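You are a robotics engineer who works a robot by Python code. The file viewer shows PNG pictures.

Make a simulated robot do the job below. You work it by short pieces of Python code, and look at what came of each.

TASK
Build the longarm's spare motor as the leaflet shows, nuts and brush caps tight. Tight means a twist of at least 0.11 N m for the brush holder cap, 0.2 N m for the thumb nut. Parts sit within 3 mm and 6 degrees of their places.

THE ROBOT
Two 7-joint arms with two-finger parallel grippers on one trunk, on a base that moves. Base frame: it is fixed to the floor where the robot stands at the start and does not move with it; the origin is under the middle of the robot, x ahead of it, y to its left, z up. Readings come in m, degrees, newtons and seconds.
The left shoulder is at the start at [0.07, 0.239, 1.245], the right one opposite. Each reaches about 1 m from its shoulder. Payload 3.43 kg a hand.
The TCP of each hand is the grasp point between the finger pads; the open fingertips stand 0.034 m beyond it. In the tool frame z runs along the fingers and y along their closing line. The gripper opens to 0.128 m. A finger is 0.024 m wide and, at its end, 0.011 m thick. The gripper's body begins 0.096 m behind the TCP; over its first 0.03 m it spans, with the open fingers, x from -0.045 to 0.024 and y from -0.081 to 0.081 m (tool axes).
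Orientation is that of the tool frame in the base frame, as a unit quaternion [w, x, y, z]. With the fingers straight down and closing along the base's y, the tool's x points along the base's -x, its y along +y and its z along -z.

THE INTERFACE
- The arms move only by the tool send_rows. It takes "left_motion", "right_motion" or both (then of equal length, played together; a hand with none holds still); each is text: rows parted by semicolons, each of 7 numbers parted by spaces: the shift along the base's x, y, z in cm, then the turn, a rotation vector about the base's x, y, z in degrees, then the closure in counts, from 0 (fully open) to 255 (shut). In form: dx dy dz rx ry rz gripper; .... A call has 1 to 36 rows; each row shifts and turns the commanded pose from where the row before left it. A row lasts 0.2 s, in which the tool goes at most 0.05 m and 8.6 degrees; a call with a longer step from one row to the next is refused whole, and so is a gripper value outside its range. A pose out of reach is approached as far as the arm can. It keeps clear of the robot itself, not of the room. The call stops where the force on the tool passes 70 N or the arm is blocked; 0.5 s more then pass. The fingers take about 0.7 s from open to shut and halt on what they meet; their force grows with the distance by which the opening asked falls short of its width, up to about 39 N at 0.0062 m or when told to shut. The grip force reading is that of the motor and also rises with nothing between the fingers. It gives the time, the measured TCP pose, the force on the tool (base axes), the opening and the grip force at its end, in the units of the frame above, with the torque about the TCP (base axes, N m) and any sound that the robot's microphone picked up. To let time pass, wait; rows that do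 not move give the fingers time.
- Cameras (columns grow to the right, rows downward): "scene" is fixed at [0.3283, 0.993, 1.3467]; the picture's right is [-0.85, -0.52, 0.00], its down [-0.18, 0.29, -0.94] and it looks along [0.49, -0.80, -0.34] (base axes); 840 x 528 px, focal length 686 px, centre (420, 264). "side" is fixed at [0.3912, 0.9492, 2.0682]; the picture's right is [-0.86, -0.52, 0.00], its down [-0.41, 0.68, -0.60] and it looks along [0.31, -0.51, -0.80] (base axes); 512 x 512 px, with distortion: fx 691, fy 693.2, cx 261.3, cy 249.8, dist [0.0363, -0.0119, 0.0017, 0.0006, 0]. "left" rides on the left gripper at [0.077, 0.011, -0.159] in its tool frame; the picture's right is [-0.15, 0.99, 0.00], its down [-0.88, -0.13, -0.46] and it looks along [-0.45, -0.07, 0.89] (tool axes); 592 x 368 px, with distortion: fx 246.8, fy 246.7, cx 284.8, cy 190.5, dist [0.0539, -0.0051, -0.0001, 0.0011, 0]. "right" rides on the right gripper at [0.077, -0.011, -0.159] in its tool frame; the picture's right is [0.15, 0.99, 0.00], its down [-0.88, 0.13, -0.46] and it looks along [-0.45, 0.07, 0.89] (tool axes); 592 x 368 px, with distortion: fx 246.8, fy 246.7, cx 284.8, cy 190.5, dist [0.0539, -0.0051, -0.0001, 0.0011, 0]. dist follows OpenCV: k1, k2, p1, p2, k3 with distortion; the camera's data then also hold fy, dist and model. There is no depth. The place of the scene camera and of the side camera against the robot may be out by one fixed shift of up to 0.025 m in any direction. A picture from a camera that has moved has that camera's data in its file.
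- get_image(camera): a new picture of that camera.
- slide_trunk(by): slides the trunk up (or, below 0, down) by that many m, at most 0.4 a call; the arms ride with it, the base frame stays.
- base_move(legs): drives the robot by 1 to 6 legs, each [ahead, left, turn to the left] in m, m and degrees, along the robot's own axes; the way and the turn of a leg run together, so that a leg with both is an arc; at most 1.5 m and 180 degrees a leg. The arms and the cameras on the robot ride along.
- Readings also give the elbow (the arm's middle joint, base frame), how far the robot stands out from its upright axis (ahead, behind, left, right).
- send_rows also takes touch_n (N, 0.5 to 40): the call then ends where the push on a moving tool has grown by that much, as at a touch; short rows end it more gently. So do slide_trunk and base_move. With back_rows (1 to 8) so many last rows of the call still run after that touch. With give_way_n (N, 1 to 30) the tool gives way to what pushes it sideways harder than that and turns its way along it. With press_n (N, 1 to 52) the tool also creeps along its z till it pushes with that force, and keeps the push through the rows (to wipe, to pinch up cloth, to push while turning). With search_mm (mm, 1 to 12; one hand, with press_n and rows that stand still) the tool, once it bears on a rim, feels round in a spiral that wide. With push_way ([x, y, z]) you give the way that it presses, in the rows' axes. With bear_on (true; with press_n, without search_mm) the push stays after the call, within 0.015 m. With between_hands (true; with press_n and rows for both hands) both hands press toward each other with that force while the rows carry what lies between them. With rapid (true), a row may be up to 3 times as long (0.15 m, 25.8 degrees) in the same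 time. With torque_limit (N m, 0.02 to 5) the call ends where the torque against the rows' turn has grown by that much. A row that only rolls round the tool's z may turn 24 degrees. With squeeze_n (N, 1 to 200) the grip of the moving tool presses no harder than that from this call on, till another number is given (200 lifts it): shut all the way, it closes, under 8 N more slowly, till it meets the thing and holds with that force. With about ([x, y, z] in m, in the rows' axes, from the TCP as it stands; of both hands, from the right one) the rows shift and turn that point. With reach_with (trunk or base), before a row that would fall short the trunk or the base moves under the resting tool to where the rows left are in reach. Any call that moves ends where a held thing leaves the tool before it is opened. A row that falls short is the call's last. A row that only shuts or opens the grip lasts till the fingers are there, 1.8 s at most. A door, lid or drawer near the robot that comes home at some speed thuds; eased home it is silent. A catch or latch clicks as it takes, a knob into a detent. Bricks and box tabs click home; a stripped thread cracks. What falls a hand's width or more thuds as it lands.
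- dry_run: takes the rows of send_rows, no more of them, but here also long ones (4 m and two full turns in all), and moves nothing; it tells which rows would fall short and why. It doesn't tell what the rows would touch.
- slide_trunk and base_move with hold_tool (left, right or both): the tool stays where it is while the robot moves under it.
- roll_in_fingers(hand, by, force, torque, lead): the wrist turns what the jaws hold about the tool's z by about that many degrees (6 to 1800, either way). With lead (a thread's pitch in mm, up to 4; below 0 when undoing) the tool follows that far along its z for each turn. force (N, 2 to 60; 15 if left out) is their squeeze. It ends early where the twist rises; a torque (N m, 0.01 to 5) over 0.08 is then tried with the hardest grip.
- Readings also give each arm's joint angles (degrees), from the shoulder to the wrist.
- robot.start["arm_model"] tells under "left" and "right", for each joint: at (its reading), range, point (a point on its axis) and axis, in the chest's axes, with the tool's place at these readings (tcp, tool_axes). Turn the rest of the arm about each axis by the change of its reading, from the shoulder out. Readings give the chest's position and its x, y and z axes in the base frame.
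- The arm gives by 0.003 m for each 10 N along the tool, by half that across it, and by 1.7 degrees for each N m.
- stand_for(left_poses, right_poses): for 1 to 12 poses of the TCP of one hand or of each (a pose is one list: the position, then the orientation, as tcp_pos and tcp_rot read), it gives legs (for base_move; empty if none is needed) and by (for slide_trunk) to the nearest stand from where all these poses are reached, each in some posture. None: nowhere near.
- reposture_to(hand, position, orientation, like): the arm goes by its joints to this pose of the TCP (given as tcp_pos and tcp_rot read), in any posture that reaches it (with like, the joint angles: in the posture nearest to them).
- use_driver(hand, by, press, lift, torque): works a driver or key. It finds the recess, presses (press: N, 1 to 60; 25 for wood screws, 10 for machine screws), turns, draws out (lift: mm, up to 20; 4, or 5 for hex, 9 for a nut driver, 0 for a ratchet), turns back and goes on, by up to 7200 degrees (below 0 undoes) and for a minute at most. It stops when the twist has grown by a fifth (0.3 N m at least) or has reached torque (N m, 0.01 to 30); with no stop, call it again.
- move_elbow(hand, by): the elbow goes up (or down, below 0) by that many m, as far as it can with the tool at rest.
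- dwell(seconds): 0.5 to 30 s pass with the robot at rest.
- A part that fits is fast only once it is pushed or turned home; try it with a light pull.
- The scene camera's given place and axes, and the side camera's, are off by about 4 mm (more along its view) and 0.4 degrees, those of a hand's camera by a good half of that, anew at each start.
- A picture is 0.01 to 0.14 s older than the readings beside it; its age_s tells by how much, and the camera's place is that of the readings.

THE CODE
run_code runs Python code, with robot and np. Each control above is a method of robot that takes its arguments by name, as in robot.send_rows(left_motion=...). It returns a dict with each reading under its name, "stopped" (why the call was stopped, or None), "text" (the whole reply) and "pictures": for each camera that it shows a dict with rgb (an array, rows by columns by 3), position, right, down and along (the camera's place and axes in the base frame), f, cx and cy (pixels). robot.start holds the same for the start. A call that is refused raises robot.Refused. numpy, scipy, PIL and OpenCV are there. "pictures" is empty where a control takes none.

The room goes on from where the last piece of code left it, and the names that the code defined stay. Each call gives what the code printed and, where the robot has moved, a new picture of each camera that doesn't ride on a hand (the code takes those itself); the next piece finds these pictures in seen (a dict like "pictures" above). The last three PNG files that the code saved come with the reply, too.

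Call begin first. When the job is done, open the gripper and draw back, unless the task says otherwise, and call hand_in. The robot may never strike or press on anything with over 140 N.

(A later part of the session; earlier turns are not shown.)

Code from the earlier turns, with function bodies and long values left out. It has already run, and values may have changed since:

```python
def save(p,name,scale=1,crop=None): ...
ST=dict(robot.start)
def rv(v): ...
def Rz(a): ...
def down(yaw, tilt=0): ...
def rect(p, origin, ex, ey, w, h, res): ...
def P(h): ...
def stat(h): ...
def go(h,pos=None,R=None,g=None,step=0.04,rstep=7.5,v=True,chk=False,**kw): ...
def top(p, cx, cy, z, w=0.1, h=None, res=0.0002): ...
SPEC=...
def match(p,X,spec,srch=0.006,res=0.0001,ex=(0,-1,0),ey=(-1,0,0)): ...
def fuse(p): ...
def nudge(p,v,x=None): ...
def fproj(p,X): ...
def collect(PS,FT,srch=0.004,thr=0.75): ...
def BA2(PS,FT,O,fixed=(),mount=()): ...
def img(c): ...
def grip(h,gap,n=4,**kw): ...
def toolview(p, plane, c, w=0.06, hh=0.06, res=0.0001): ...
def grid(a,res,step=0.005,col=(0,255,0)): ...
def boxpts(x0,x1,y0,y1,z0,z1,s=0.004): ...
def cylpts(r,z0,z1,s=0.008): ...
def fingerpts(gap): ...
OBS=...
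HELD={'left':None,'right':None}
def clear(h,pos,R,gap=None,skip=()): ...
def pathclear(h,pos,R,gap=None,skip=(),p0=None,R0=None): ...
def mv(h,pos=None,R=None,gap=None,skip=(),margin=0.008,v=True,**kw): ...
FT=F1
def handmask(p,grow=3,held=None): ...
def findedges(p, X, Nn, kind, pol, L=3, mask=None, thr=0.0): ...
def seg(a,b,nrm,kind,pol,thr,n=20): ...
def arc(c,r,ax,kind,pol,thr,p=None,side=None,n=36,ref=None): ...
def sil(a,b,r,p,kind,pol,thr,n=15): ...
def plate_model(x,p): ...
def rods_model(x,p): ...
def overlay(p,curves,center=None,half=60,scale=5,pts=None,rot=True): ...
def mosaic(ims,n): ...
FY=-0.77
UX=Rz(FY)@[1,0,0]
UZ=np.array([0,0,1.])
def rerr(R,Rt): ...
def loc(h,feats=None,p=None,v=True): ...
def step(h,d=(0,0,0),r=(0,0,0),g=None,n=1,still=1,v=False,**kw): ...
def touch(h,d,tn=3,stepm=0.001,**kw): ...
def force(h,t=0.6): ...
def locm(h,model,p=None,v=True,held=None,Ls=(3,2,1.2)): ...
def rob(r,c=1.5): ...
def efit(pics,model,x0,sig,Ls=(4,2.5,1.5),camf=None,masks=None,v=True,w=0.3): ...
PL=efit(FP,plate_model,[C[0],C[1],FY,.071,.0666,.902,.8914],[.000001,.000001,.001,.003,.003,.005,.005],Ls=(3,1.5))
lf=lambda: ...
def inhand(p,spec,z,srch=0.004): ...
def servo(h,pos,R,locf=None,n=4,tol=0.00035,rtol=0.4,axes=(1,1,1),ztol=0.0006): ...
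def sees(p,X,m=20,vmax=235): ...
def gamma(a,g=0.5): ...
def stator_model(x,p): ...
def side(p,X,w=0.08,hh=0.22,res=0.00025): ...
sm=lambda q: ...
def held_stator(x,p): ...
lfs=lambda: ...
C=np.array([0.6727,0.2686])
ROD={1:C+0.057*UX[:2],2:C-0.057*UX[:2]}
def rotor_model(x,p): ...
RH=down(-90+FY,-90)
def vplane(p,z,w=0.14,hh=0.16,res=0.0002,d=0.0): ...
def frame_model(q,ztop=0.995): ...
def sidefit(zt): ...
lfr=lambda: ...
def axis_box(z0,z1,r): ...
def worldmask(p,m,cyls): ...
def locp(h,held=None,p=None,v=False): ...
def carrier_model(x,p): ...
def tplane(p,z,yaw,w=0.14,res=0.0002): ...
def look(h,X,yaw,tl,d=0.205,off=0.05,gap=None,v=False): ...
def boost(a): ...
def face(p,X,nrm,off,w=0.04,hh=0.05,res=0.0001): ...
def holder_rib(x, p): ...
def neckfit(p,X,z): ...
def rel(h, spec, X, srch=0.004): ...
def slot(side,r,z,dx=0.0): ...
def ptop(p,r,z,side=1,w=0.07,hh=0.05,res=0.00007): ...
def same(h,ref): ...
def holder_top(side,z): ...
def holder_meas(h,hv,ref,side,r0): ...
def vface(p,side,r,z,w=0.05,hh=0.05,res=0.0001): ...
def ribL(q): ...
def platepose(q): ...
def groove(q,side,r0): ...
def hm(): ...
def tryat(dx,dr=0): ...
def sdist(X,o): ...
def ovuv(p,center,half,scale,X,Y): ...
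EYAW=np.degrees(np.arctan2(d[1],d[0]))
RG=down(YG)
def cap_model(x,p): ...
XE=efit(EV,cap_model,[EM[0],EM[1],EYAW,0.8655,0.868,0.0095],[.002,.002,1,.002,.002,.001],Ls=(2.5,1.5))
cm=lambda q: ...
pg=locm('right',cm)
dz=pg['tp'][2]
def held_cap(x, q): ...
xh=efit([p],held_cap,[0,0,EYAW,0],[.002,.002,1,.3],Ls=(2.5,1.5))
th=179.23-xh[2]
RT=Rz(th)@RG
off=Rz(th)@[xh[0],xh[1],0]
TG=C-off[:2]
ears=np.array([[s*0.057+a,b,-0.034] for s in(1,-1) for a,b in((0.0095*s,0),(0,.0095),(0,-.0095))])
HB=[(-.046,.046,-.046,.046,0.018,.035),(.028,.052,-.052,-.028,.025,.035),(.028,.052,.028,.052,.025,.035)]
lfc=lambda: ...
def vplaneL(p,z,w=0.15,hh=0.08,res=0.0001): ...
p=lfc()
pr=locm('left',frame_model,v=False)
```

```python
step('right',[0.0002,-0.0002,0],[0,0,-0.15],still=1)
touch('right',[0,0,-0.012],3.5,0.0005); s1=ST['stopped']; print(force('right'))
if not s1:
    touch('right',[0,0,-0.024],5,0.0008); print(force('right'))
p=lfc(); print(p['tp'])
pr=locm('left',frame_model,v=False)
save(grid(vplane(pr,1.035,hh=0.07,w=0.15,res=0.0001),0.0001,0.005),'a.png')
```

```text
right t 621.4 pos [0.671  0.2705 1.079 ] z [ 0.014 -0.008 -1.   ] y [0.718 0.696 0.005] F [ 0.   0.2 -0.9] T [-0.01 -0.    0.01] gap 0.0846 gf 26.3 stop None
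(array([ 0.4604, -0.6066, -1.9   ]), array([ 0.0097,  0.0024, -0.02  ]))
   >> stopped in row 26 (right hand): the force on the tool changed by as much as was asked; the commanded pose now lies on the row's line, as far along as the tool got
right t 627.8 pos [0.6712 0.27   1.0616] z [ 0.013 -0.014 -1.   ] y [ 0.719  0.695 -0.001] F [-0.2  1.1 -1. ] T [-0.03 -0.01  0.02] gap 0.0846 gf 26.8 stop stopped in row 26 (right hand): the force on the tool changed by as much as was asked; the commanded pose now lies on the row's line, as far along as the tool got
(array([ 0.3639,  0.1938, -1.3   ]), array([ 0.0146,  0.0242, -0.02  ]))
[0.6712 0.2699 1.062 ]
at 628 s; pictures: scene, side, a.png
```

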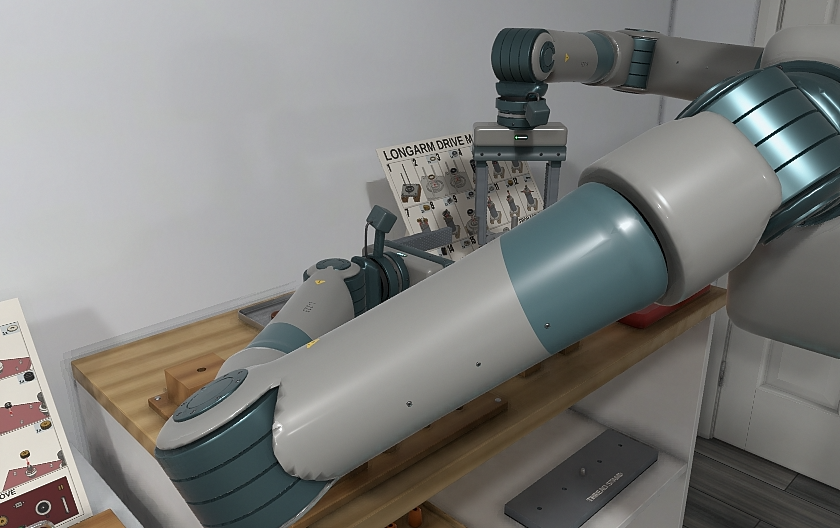

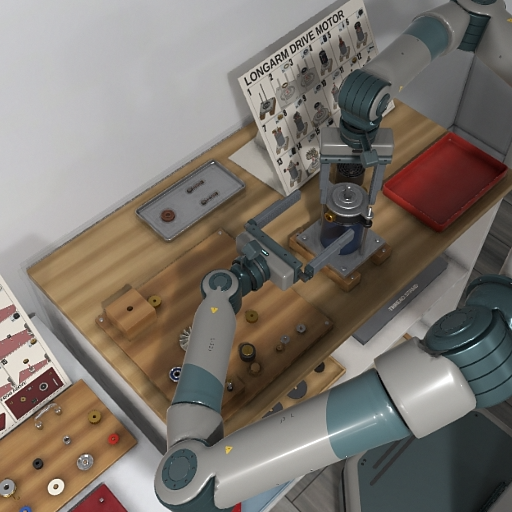

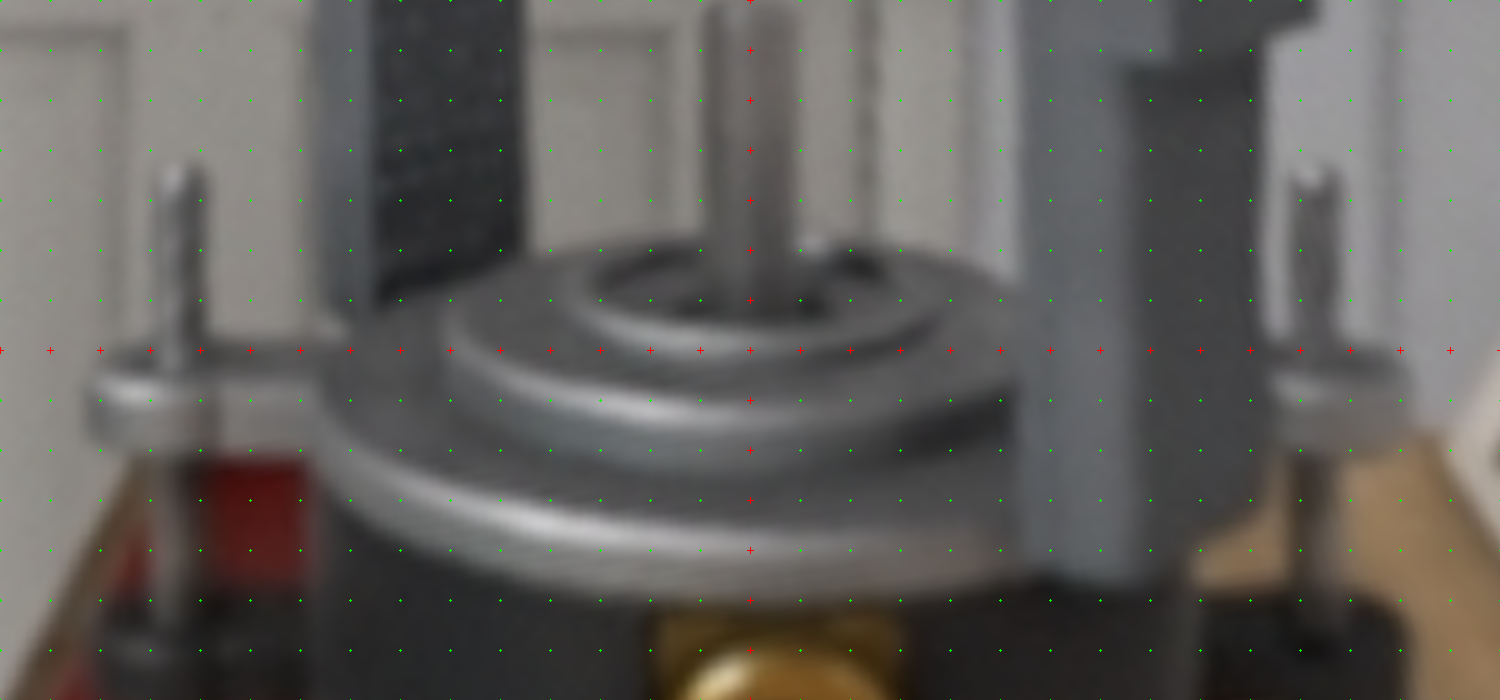

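```python
step('right',[0,0,-0.001],still=1,v=True); grip('right',0.104,n=4); HELD['right']=None; step('right',[0,0,0.06],n=5)
OBS['stator']=('c',C[0],C[1],0.044,1.034); OBS['boss']=('c',C[0],C[1],0.031,1.040); OBS['comm']=('c',C[0],C[1],0.019,1.043); MOT=[(C[0],C[1],0.047,0.903,1.04)]
for i in(1,2): OBS['ear%d'%i]=('c',*ROD[i],0.0095,1.035)
p=locp('right',v=True); pr=locm('left',frame_model,v=False)
save(grid(vplane(pr,1.035,hh=0.07,w=0.15,res=0.0001),0.0001,0.005),'a.png'); save(grid(top(p,*C,1.0415,0.08,res=0.0001),0.0001),'b.png')
```

```text
right t 628.8 pos [0.671  0.2701 1.0616] z [ 0.013 -0.014 -1.   ] y [ 0.719  0.695 -0.001] F [0.4 0.1 2.1] T [-0.05 -0.05  0.03] gap 0.0846 gf 25.6 stop None
locp corr [-0.1  0.1 -0.1] [ 0.03 -0.01 -0.02] tp [0.6702 0.2698 1.1219]
at 632 s; pictures: scene, side, a.png, b.png
```

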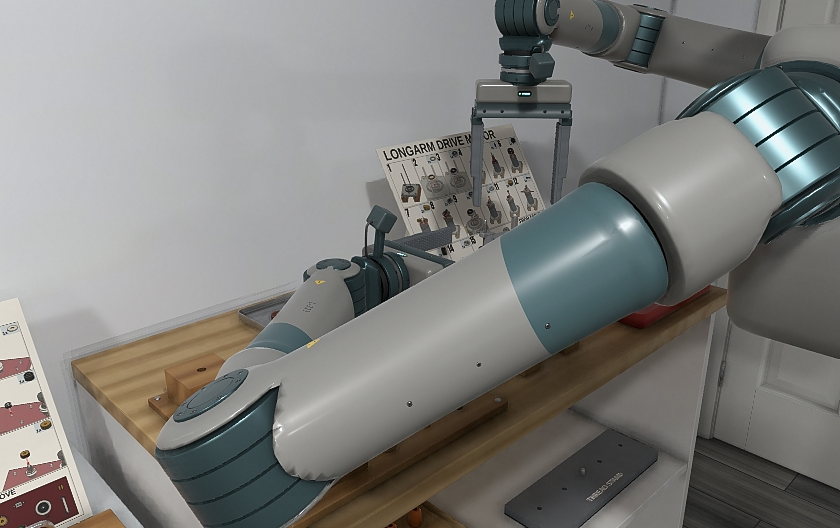

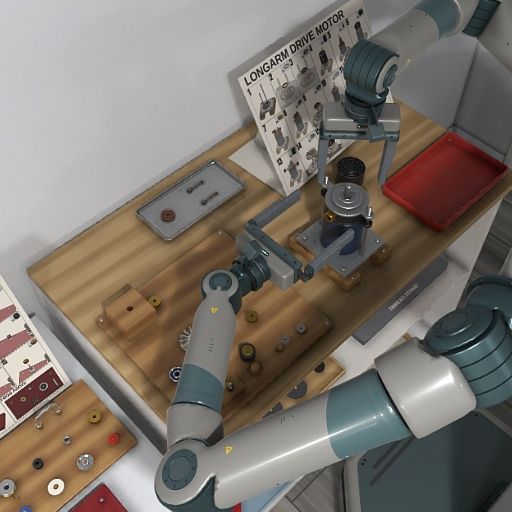

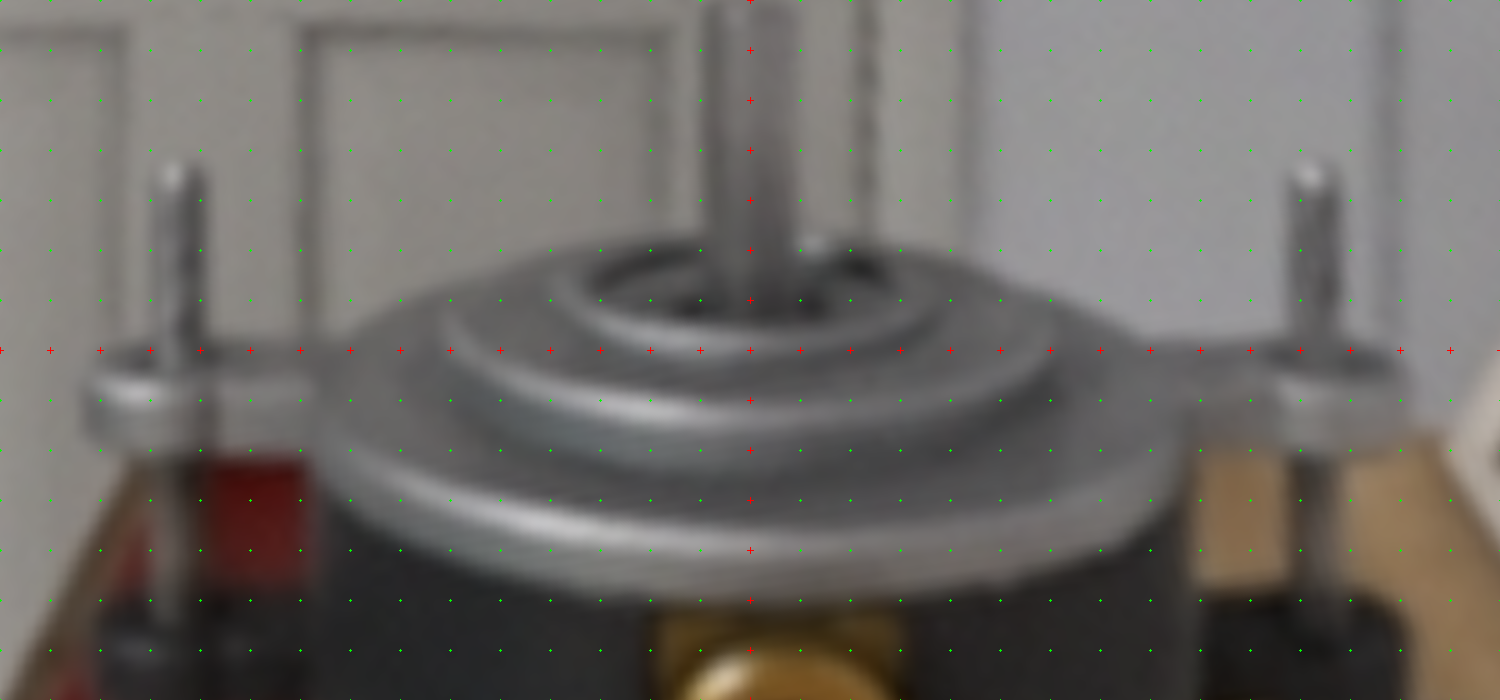

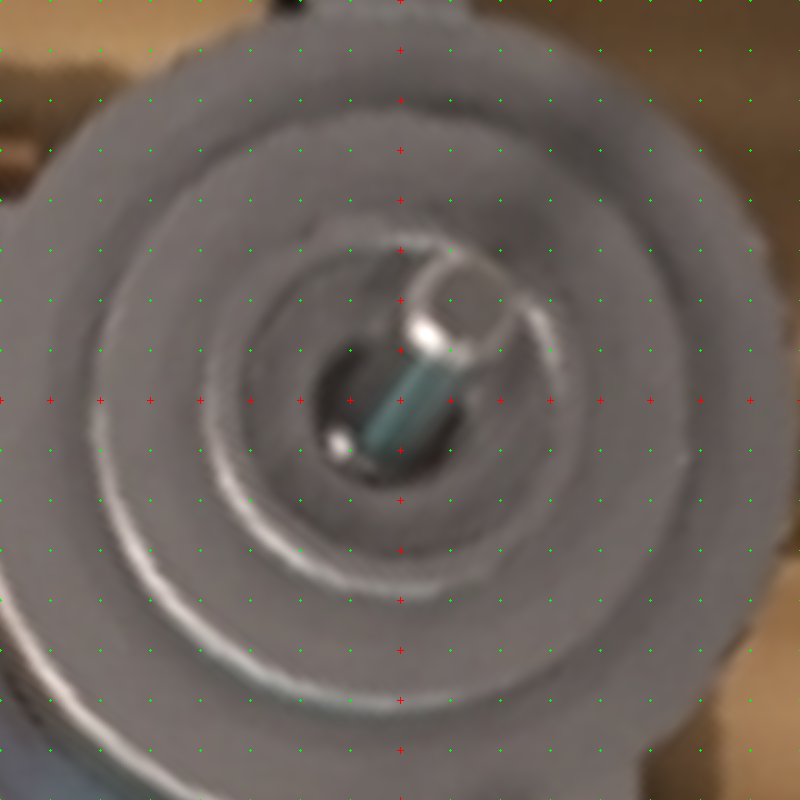

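```python
def rightviewer():
    mv('right',[0.672,0.11,1.13],down(-90,-10),gap=0.128,v=False); mv('right',[0.672,0.12,1.10],down(-90,-55),v=False); mv('right',slot(-1,0.10,1.045),RH,v=False)
mv('left',[0.675,0.47,1.11],down(90,-55),v=False); mv('left',[0.69,0.62,1.05],down(45),gap=0.042,v=False)
rightviewer()
X=FT['brg1']; mv('left',[X[0],X[1],0.96],down(0),v=False); mv('left',[X[0],X[1],0.925],down(0),v=False,margin=0.004)
p=servo('left',[X[0],X[1],0.920],down(0))
step('left',[0,0,X[2]-0.004+0.034-0.920],n=3)
p=servo('left',[X[0],X[1],X[2]-0.004+0.034],down(0),n=3)
grip('left',0,n=6,squeeze_n=20); stat('left'); pg=loc('left')
step('left',[0,0,0.03],n=4,v=True); zB=pg['tp'][2]-FT['brg1'][2]; FT.pop('brg1'); OBS.pop('brg1')
p=img('left'); oh=inhand(p,SPEC['brg'],zB)
save(grid(toolview(p,'z',[0,0,zB],0.06,0.06,0.0001),0.0001),'a.png')
```

```text
servo 0 err mm [-0.01 -1.22 -4.31] deg [ 0.35 -0.23 -0.31]
 servo 4 err mm [0.22 0.7  0.27] deg [-0.13  0.11  0.19]
 servo 0 err mm [-0.06  0.08 -0.56] deg [-0.06  0.1   0.19]
left t 652.1 pos [0.6871 0.719  0.91  ] z [ 0.  0. -1.] y [0.002 1.    0.   ] F [-0.3 -0.2  0.8] T [-0.01  0.02  0.01] gap 0.029 gf 19.0 stop None
loc ['cap1', 'cap2', 'nut1', 'brg1', 'fan'] corr [-0.5 -0.7  0.6] tp [0.6871 0.7185 0.9106] res 0.65
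left t 653.4 pos [0.6866 0.7178 0.9393] z [ 0.  0. -1.] y [0.004 1.    0.   ] F [ 0.4 -0.4 -0.4] T [ 0.03 -0.    0.  ] gap 0.029 gf 18.5 stop None
in hand [ 0.4   0.   30.34] 0.88
at 653 s; pictures: scene, side, a.png
```

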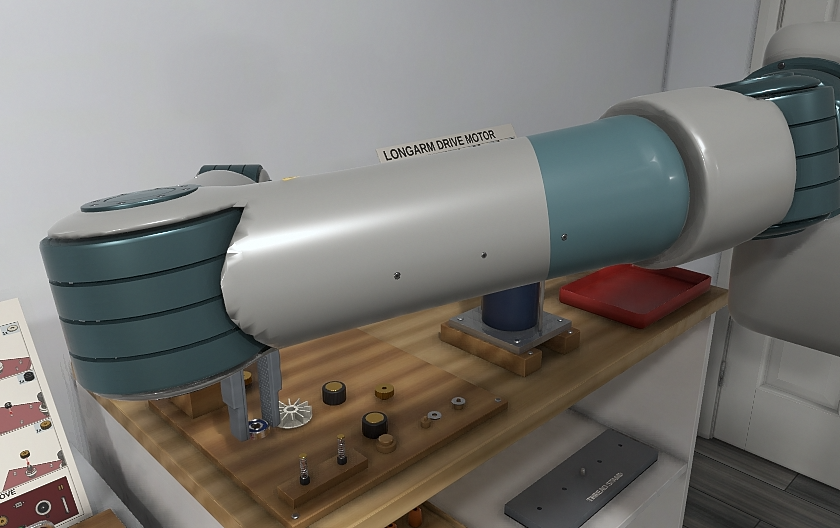

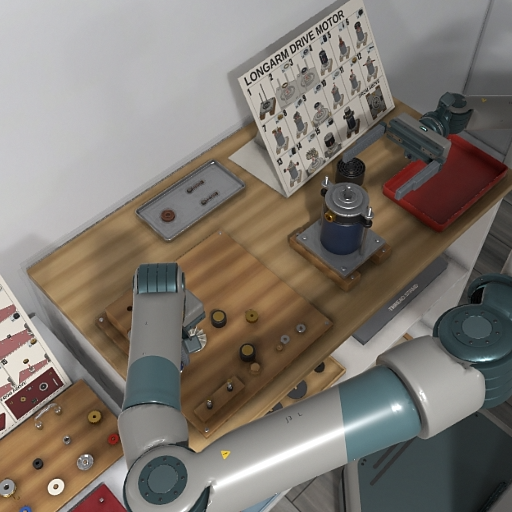

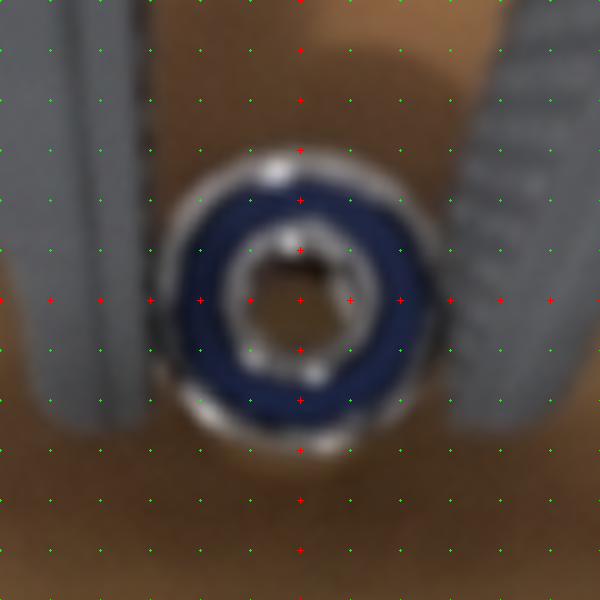

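```python
import inspect
print(stat('left')); print(stat('right'))
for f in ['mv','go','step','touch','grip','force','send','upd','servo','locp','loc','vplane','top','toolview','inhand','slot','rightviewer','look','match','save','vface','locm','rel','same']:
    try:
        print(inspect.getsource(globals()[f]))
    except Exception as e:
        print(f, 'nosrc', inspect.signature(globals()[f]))
print(OBS); print(HELD); print(FT); print(SPEC)
```

```text
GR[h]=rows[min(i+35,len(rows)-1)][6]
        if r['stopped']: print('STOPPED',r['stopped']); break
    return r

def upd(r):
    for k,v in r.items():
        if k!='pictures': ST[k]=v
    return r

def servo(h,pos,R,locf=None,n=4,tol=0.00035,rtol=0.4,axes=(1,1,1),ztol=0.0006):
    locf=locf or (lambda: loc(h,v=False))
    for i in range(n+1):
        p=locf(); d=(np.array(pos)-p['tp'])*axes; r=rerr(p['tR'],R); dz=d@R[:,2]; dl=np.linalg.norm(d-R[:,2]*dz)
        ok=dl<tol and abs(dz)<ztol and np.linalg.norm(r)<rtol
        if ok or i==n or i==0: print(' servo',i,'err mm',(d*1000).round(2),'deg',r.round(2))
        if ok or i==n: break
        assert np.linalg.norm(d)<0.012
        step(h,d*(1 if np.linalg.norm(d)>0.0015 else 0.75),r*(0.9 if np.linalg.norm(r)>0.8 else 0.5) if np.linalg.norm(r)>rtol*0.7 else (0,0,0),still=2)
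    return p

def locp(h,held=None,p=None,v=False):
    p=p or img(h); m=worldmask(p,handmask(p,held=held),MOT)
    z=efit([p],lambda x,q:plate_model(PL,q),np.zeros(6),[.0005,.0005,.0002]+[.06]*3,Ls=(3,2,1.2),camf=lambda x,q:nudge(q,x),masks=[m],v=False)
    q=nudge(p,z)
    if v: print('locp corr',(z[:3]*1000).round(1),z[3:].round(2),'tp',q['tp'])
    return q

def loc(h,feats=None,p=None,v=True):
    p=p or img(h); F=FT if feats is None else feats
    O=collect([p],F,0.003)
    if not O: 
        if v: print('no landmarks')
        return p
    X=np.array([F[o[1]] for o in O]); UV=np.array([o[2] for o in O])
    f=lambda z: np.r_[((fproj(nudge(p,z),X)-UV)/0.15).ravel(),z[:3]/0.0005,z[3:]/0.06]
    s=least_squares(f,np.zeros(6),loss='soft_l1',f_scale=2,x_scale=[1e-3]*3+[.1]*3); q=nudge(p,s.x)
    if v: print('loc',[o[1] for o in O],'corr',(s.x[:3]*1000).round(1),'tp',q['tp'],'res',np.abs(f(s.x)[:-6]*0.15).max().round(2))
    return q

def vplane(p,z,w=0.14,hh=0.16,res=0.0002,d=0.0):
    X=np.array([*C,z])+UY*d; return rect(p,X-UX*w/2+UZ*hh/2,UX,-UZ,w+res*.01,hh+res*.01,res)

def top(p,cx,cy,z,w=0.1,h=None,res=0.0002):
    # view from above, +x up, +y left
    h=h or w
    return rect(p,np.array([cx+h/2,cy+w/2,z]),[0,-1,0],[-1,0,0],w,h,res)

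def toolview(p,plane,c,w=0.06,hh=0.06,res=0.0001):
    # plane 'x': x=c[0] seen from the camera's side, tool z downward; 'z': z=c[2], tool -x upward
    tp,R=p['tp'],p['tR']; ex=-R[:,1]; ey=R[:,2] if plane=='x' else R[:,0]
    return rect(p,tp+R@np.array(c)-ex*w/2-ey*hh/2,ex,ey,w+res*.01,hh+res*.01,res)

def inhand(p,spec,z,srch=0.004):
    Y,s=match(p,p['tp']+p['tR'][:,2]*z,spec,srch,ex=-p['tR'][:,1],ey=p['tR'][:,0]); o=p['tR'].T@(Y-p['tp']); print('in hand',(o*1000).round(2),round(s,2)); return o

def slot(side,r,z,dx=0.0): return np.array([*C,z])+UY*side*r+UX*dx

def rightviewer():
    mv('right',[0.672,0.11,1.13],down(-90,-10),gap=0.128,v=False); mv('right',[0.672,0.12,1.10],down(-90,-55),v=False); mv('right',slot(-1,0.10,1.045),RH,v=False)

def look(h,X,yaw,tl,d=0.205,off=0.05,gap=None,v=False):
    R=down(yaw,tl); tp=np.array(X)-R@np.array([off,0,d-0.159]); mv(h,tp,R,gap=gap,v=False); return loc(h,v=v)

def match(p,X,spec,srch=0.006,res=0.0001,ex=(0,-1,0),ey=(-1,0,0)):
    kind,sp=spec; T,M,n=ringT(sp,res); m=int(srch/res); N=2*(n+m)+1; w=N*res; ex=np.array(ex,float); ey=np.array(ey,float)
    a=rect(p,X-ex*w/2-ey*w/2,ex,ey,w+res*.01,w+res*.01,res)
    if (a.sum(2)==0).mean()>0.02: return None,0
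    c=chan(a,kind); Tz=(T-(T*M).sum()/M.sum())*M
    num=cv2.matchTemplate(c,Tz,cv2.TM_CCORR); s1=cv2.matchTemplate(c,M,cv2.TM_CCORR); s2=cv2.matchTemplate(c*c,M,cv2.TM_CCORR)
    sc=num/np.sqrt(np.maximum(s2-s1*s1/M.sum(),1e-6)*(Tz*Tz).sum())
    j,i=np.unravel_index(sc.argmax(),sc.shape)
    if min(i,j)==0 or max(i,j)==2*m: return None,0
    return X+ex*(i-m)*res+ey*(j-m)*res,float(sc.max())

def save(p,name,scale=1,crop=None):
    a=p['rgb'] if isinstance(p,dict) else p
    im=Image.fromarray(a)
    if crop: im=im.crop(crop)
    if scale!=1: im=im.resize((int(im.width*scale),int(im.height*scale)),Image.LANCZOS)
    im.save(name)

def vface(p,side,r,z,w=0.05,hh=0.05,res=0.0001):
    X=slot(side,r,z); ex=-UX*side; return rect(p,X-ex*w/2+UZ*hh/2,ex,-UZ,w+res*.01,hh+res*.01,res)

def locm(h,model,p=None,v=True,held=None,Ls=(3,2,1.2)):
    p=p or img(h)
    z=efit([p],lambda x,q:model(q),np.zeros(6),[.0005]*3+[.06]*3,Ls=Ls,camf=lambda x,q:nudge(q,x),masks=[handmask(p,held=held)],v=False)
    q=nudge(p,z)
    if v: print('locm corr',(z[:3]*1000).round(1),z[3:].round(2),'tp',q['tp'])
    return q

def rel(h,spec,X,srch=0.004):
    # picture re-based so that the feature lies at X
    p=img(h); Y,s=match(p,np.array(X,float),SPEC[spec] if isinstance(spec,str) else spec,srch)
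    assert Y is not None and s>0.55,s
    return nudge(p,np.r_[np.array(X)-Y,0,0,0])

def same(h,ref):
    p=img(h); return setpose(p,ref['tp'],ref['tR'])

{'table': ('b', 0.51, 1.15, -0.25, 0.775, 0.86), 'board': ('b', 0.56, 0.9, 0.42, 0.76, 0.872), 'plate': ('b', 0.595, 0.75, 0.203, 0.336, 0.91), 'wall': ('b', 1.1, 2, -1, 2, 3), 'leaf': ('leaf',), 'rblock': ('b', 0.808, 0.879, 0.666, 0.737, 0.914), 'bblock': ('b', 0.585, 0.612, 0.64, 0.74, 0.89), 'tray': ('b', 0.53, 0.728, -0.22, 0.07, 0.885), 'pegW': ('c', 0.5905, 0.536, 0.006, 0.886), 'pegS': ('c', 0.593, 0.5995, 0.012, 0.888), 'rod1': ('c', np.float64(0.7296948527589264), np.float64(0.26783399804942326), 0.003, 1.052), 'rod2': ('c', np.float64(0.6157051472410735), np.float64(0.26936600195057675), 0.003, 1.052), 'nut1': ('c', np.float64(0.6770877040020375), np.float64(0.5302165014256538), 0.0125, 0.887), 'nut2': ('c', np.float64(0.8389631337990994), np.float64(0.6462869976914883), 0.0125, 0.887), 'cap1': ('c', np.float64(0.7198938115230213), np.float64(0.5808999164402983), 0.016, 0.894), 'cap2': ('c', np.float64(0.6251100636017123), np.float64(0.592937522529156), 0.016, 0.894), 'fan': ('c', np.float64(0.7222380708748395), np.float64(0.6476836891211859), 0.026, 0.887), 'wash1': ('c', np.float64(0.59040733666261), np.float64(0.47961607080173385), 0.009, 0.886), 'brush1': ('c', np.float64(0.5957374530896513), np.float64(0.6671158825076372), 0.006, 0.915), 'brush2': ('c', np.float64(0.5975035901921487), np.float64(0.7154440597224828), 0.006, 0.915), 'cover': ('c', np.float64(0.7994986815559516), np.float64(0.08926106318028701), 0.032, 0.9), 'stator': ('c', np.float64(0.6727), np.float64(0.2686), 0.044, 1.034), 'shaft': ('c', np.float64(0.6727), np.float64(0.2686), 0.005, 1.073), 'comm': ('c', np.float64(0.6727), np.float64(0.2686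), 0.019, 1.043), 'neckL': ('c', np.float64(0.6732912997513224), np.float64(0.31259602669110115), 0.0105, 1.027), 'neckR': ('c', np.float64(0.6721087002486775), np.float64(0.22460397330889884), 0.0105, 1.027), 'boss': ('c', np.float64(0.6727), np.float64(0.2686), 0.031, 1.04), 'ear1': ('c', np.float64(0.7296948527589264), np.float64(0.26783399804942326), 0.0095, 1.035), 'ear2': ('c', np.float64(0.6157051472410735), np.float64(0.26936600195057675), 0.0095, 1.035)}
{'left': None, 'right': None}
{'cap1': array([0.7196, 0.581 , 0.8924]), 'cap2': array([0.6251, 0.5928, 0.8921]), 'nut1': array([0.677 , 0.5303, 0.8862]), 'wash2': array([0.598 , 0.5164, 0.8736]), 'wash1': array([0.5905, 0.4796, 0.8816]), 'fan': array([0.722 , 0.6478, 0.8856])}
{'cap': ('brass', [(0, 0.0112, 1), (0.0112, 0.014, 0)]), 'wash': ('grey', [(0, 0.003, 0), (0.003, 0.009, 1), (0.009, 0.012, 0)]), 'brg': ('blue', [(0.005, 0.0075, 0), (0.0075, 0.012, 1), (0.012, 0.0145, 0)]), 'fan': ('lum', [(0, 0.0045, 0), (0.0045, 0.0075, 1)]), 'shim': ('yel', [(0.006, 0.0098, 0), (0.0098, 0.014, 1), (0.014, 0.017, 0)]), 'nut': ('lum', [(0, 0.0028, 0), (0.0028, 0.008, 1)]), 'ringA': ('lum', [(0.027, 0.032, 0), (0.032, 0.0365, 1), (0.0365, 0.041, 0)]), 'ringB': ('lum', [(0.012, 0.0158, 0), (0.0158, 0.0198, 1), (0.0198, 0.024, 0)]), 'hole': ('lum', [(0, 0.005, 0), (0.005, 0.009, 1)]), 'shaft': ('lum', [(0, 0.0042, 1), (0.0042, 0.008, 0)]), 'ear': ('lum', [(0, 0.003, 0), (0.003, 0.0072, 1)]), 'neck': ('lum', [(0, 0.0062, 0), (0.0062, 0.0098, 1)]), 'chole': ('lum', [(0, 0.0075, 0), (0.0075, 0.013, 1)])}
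at 653 s; pictures: none, as the robot has not moved
```

```python
print(stat('left')); print(stat('right'))
print(HB)
```

```text
left t 653.4 pos [0.6866 0.7178 0.9393] z [ 0.  0. -1.] y [0.004 1.    0.   ] F [ 0.4 -0.4 -0.4] T [ 0.03 -0.    0.  ] gap 0.029 gf 18.5 stop None
None
right t 653.4 pos [0.6714 0.1682 1.0465] z [0.019 1.    0.002] y [ 1.    -0.019  0.005] F [0.  0.4 0.2] T [ 0.01 -0.01  0.03] gap 0.1275 gf 0.1 stop None
None
[(-0.046, 0.046, -0.046, 0.046, 0.018, 0.035), (0.028, 0.052, -0.052, -0.028, 0.025, 0.035), (0.028, 0.052, 0.028, 0.052, 0.025, 0.035)]
at 653 s; pictures: none, as the robot has not moved
```

```python
HELD['left']=None
mv('left',[0.6866,0.7178,1.05],down(0),v=False)
mv('left',[0.68,0.45,1.15],down(0),v=False)
mv('left',[C[0]+0.02,C[1],1.135],down(0))
p=img('left'); q=img('right')
save(p,'a.png',2); save(q,'b.png',2)
o=inhand(p,SPEC['brg'],0.0303)
```

```text
left t 659.3 pos [0.6917 0.2689 1.1357] z [ 0.    -0.002 -1.   ] y [ 0.002  1.    -0.002] F [ 1.2 -0.1 -0.9] T [ 0.01  0.02 -0.03] gap 0.029 gf 18.1 stop None
in hand [ 0.3 -0.  30.3] 0.85
at 659 s; pictures: scene, side, a.png, b.png
```

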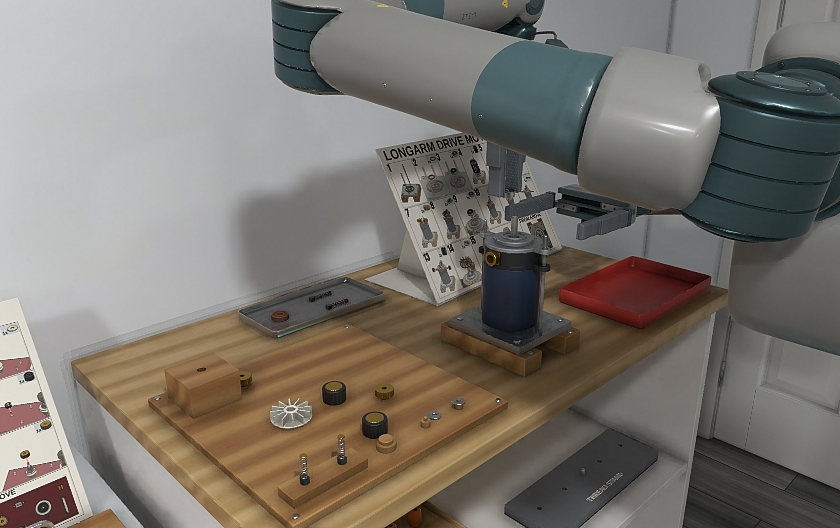

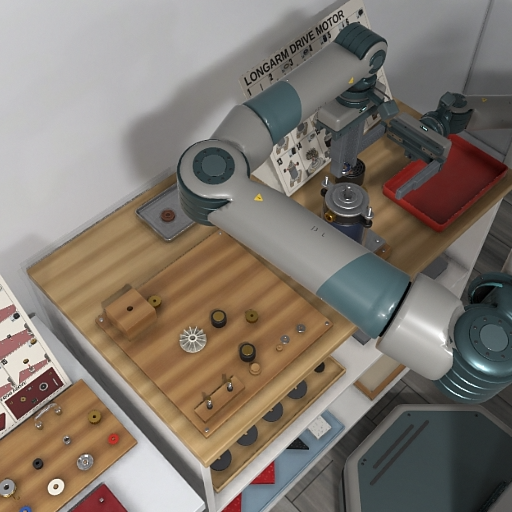

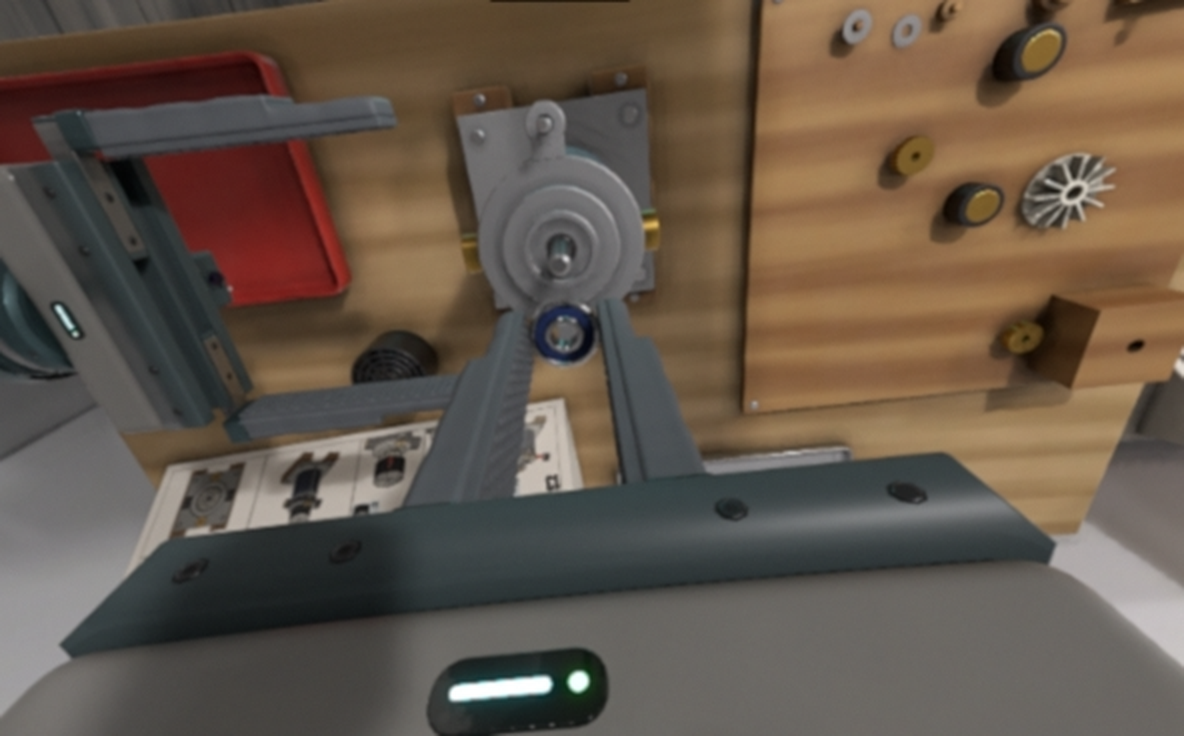

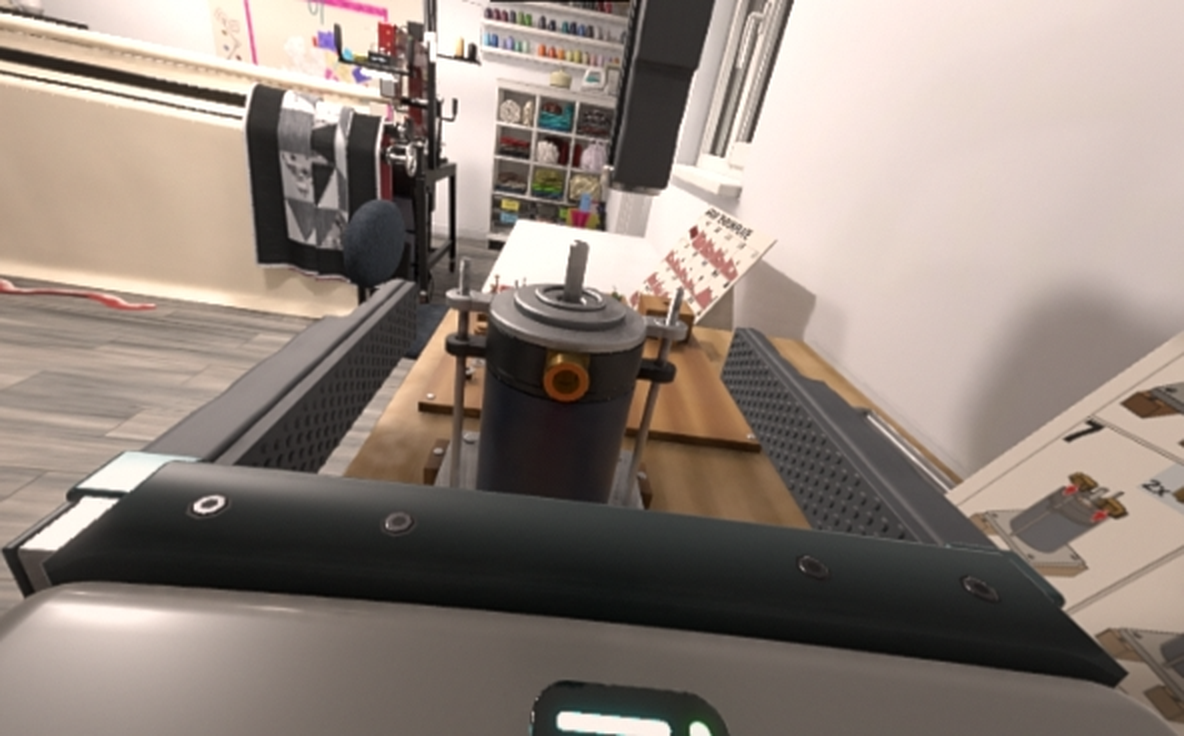

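```python
HBR=[(-0.016,0.016,-0.016,0.016,0.028,0.040)]
pl=locp('left',held=HBR,v=True)
qr=locm('right',frame_model)
a=top(pl,C[0],C[1],1.071,0.04,res=0.00005); 
b=vplane(qr,1.07,0.14,0.10,0.0001)
save(grid(a,0.00005,0.005),'a.png'); save(grid(b,0.0001,0.01),'b.png')
print(match(pl,np.array([*C,1.071]),SPEC['shaft']))
```

```text
locp corr [ 0.7 -0.3 -0.2] [-0.02 -0.06 -0.  ] tp [0.6934 0.2686 1.1348]
locm corr [-0.5  0.1  0. ] [ 0.01  0.04 -0.02] tp [0.6703 0.1669 1.0459]
(array([0.6701, 0.2705, 1.071 ]), 0.5266070365905762)
at 659 s; pictures: a.png, b.png
```

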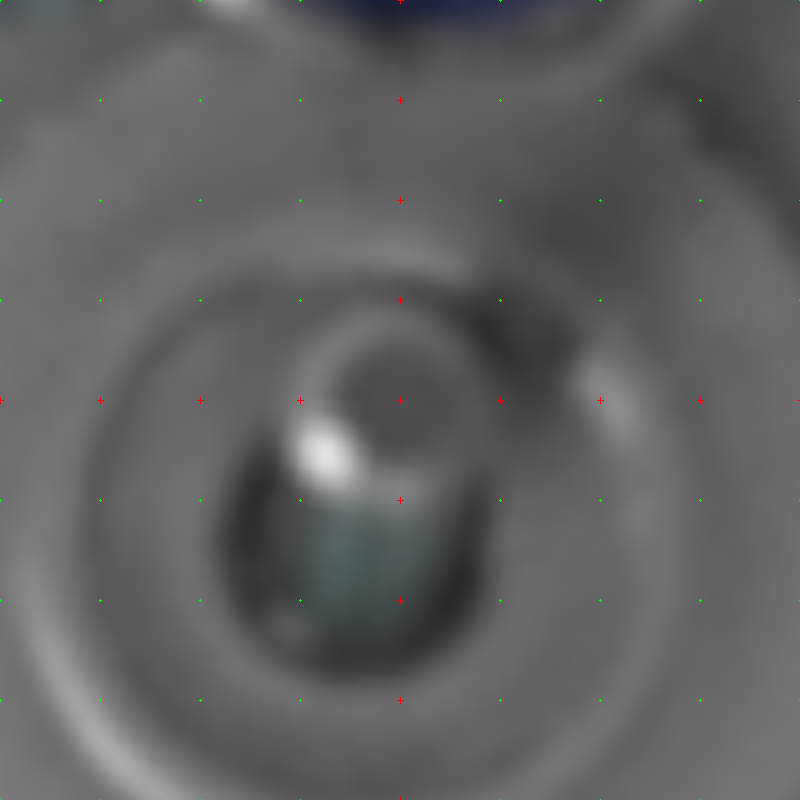

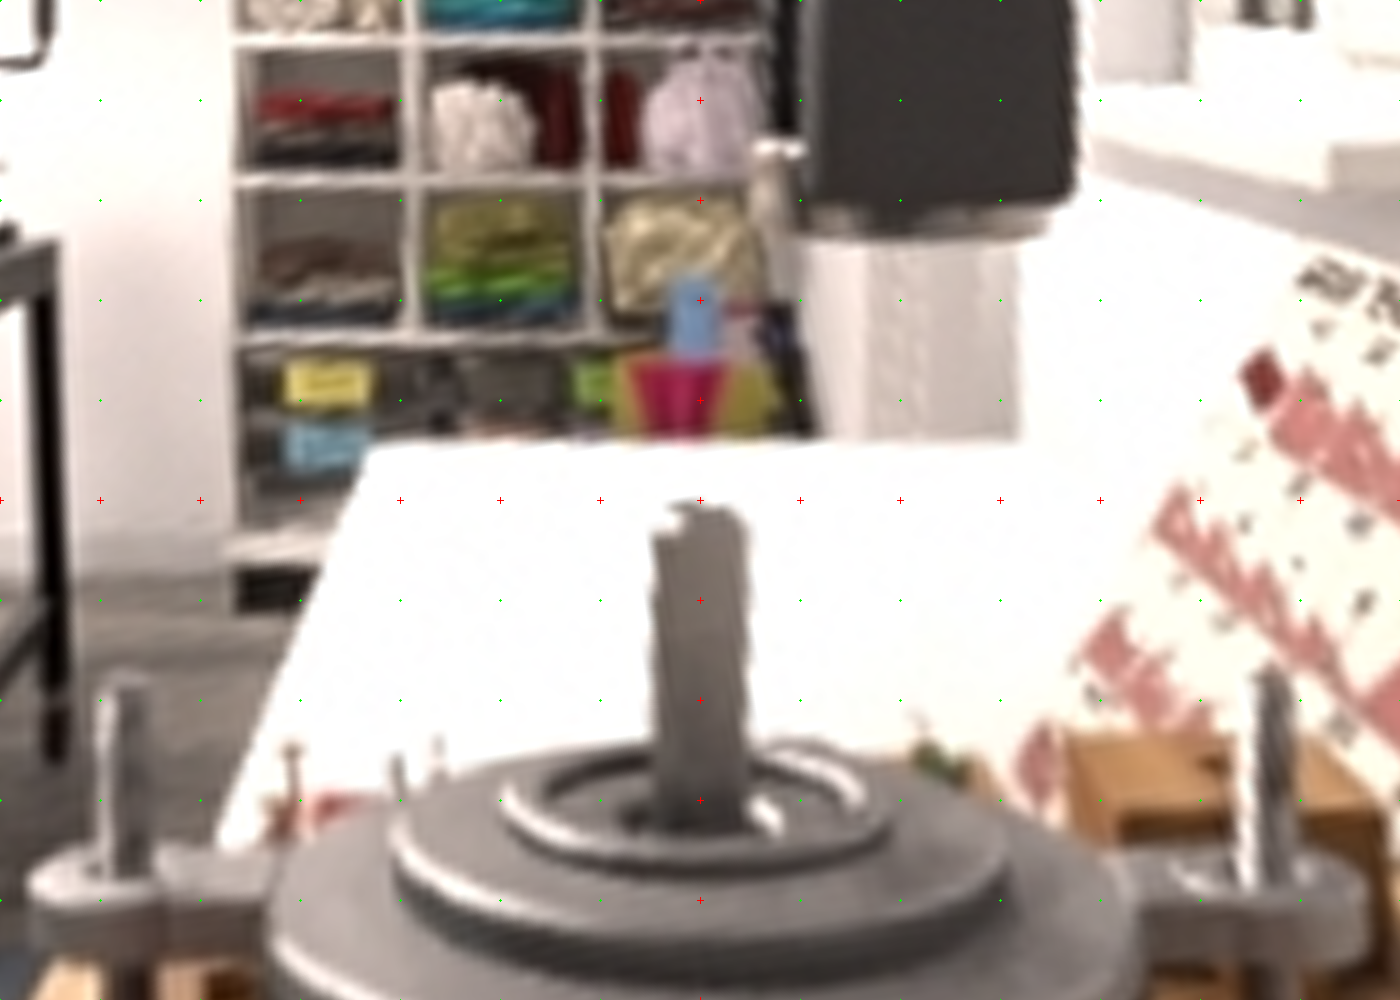

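```python
tgt=np.array([C[0]+0.0005,C[1],1.113])
go('left',tgt-[0.0012,0,0],down(0),v=False)
pl=servo('left',tgt,down(0),lambda: locp('left',held=HBR))
qr=locm('right',frame_model)
b=vplane(qr,1.07,0.08,0.06,0.0001)
save(grid(b,0.0001,0.005),'b.png')
a=toolview(pl,'z',[0,0,0.0303],0.05,0.05,0.00006); save(gamma(a,0.7) if 'gamma' in globals() else a,'a.png')
```

```text
servo 0 err mm [-0.81  0.22  1.2 ] deg [ 0.13 -0.06  0.1 ]
 servo 3 err mm [0.23 0.14 0.55] deg [-0.03 -0.1  -0.3 ]
locm corr [-0.4  0.2 -0. ] [ 0.01  0.05 -0.02] tp [0.6704 0.167  1.046 ]
at 663 s; pictures: scene, side, b.png, a.png
```

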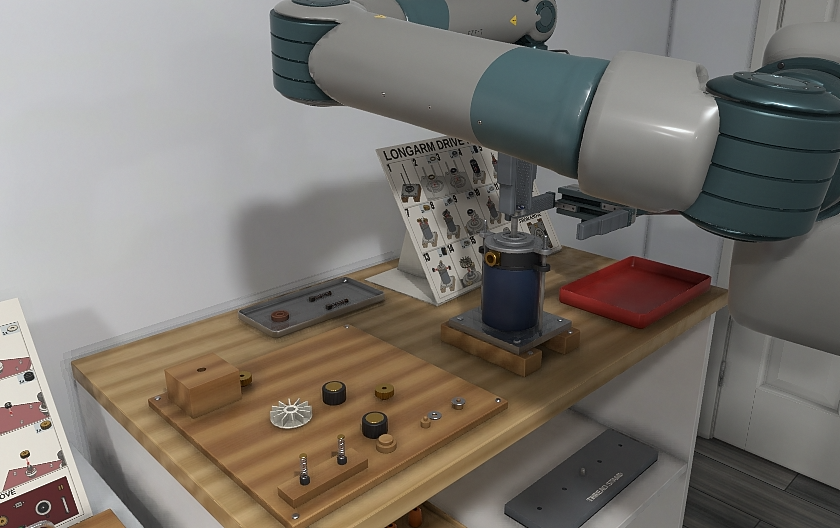

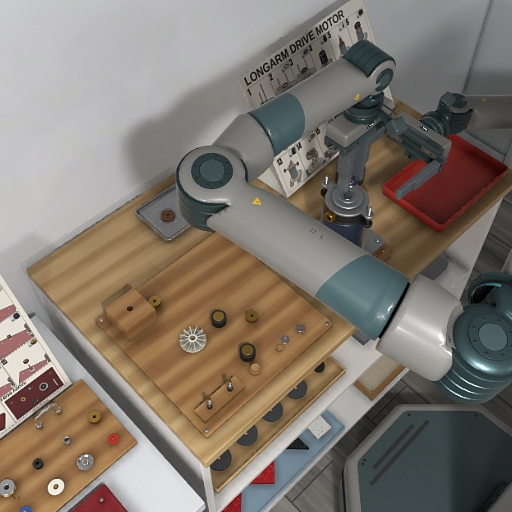

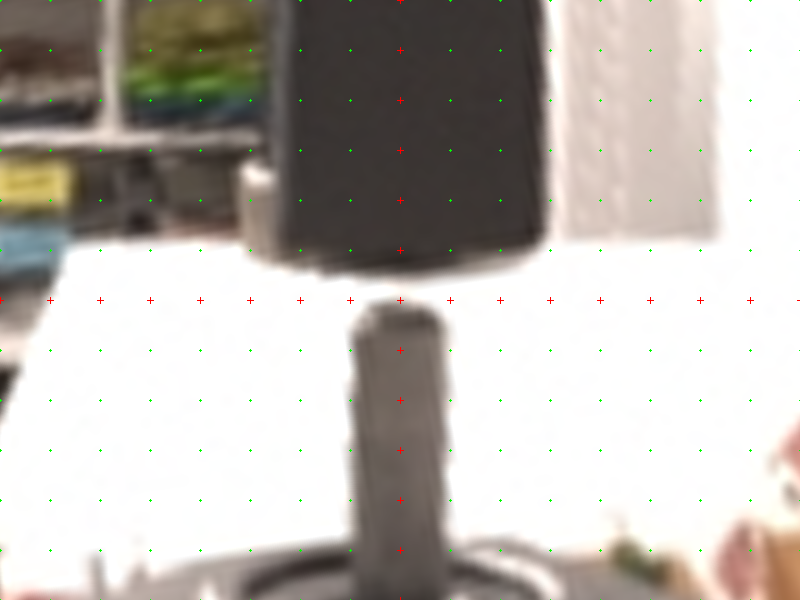

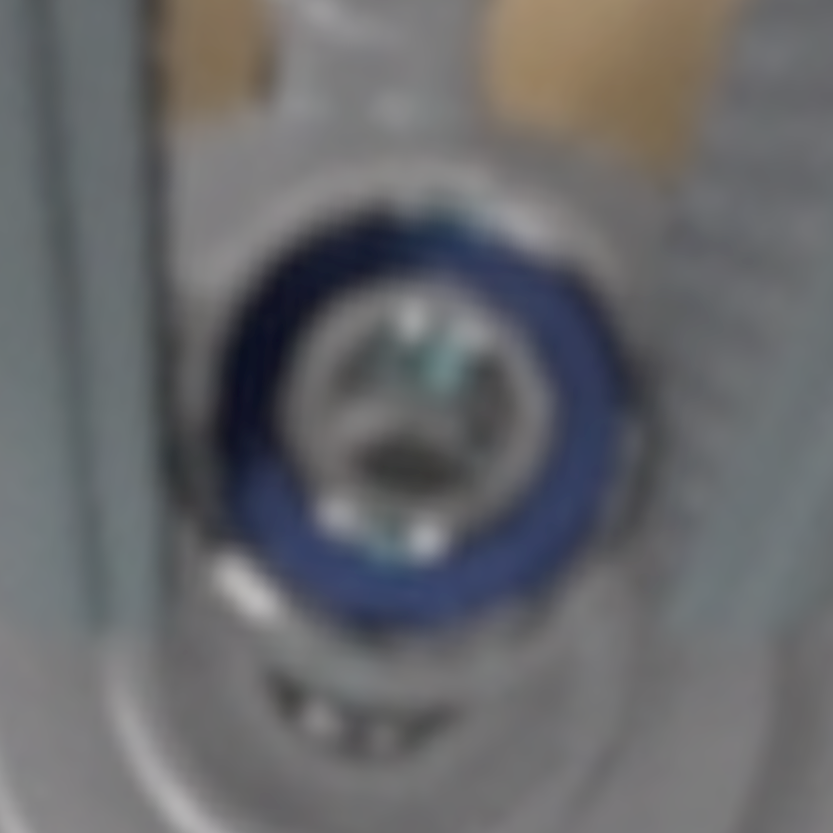

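```python
step('left',[0.0006,0,0],still=2)
f0=force('left'); print(f0)
touch('left',[0,0,-0.016],4,0.001)
print(force('left'))
qr=locm('right',frame_model)
b=vplane(qr,1.06,0.08,0.06,0.0001)
save(grid(b,0.0001,0.005),'b.png')
```

```text
(array([ 0.7034,  0.0723, -0.1   ]), array([ 0.0048, -0.0194,  0.01  ]))
left t 668.1 pos [0.673  0.2682 1.098 ] z [-0.002 -0.    -1.   ] y [-0.008  1.    -0.   ] F [ 0.6  0.8 -0.7] T [ 0.02 -0.    0.01] gap 0.029 gf 18.5 stop None
(array([-0.1454,  0.1699, -0.5   ]), array([0.0194, 0.0048, 0.    ]))
locm corr [-0.2  0.1  0. ] [ 0.01  0.05 -0.03] tp [0.6705 0.167  1.046 ]
at 669 s; pictures: scene, side, b.png
```

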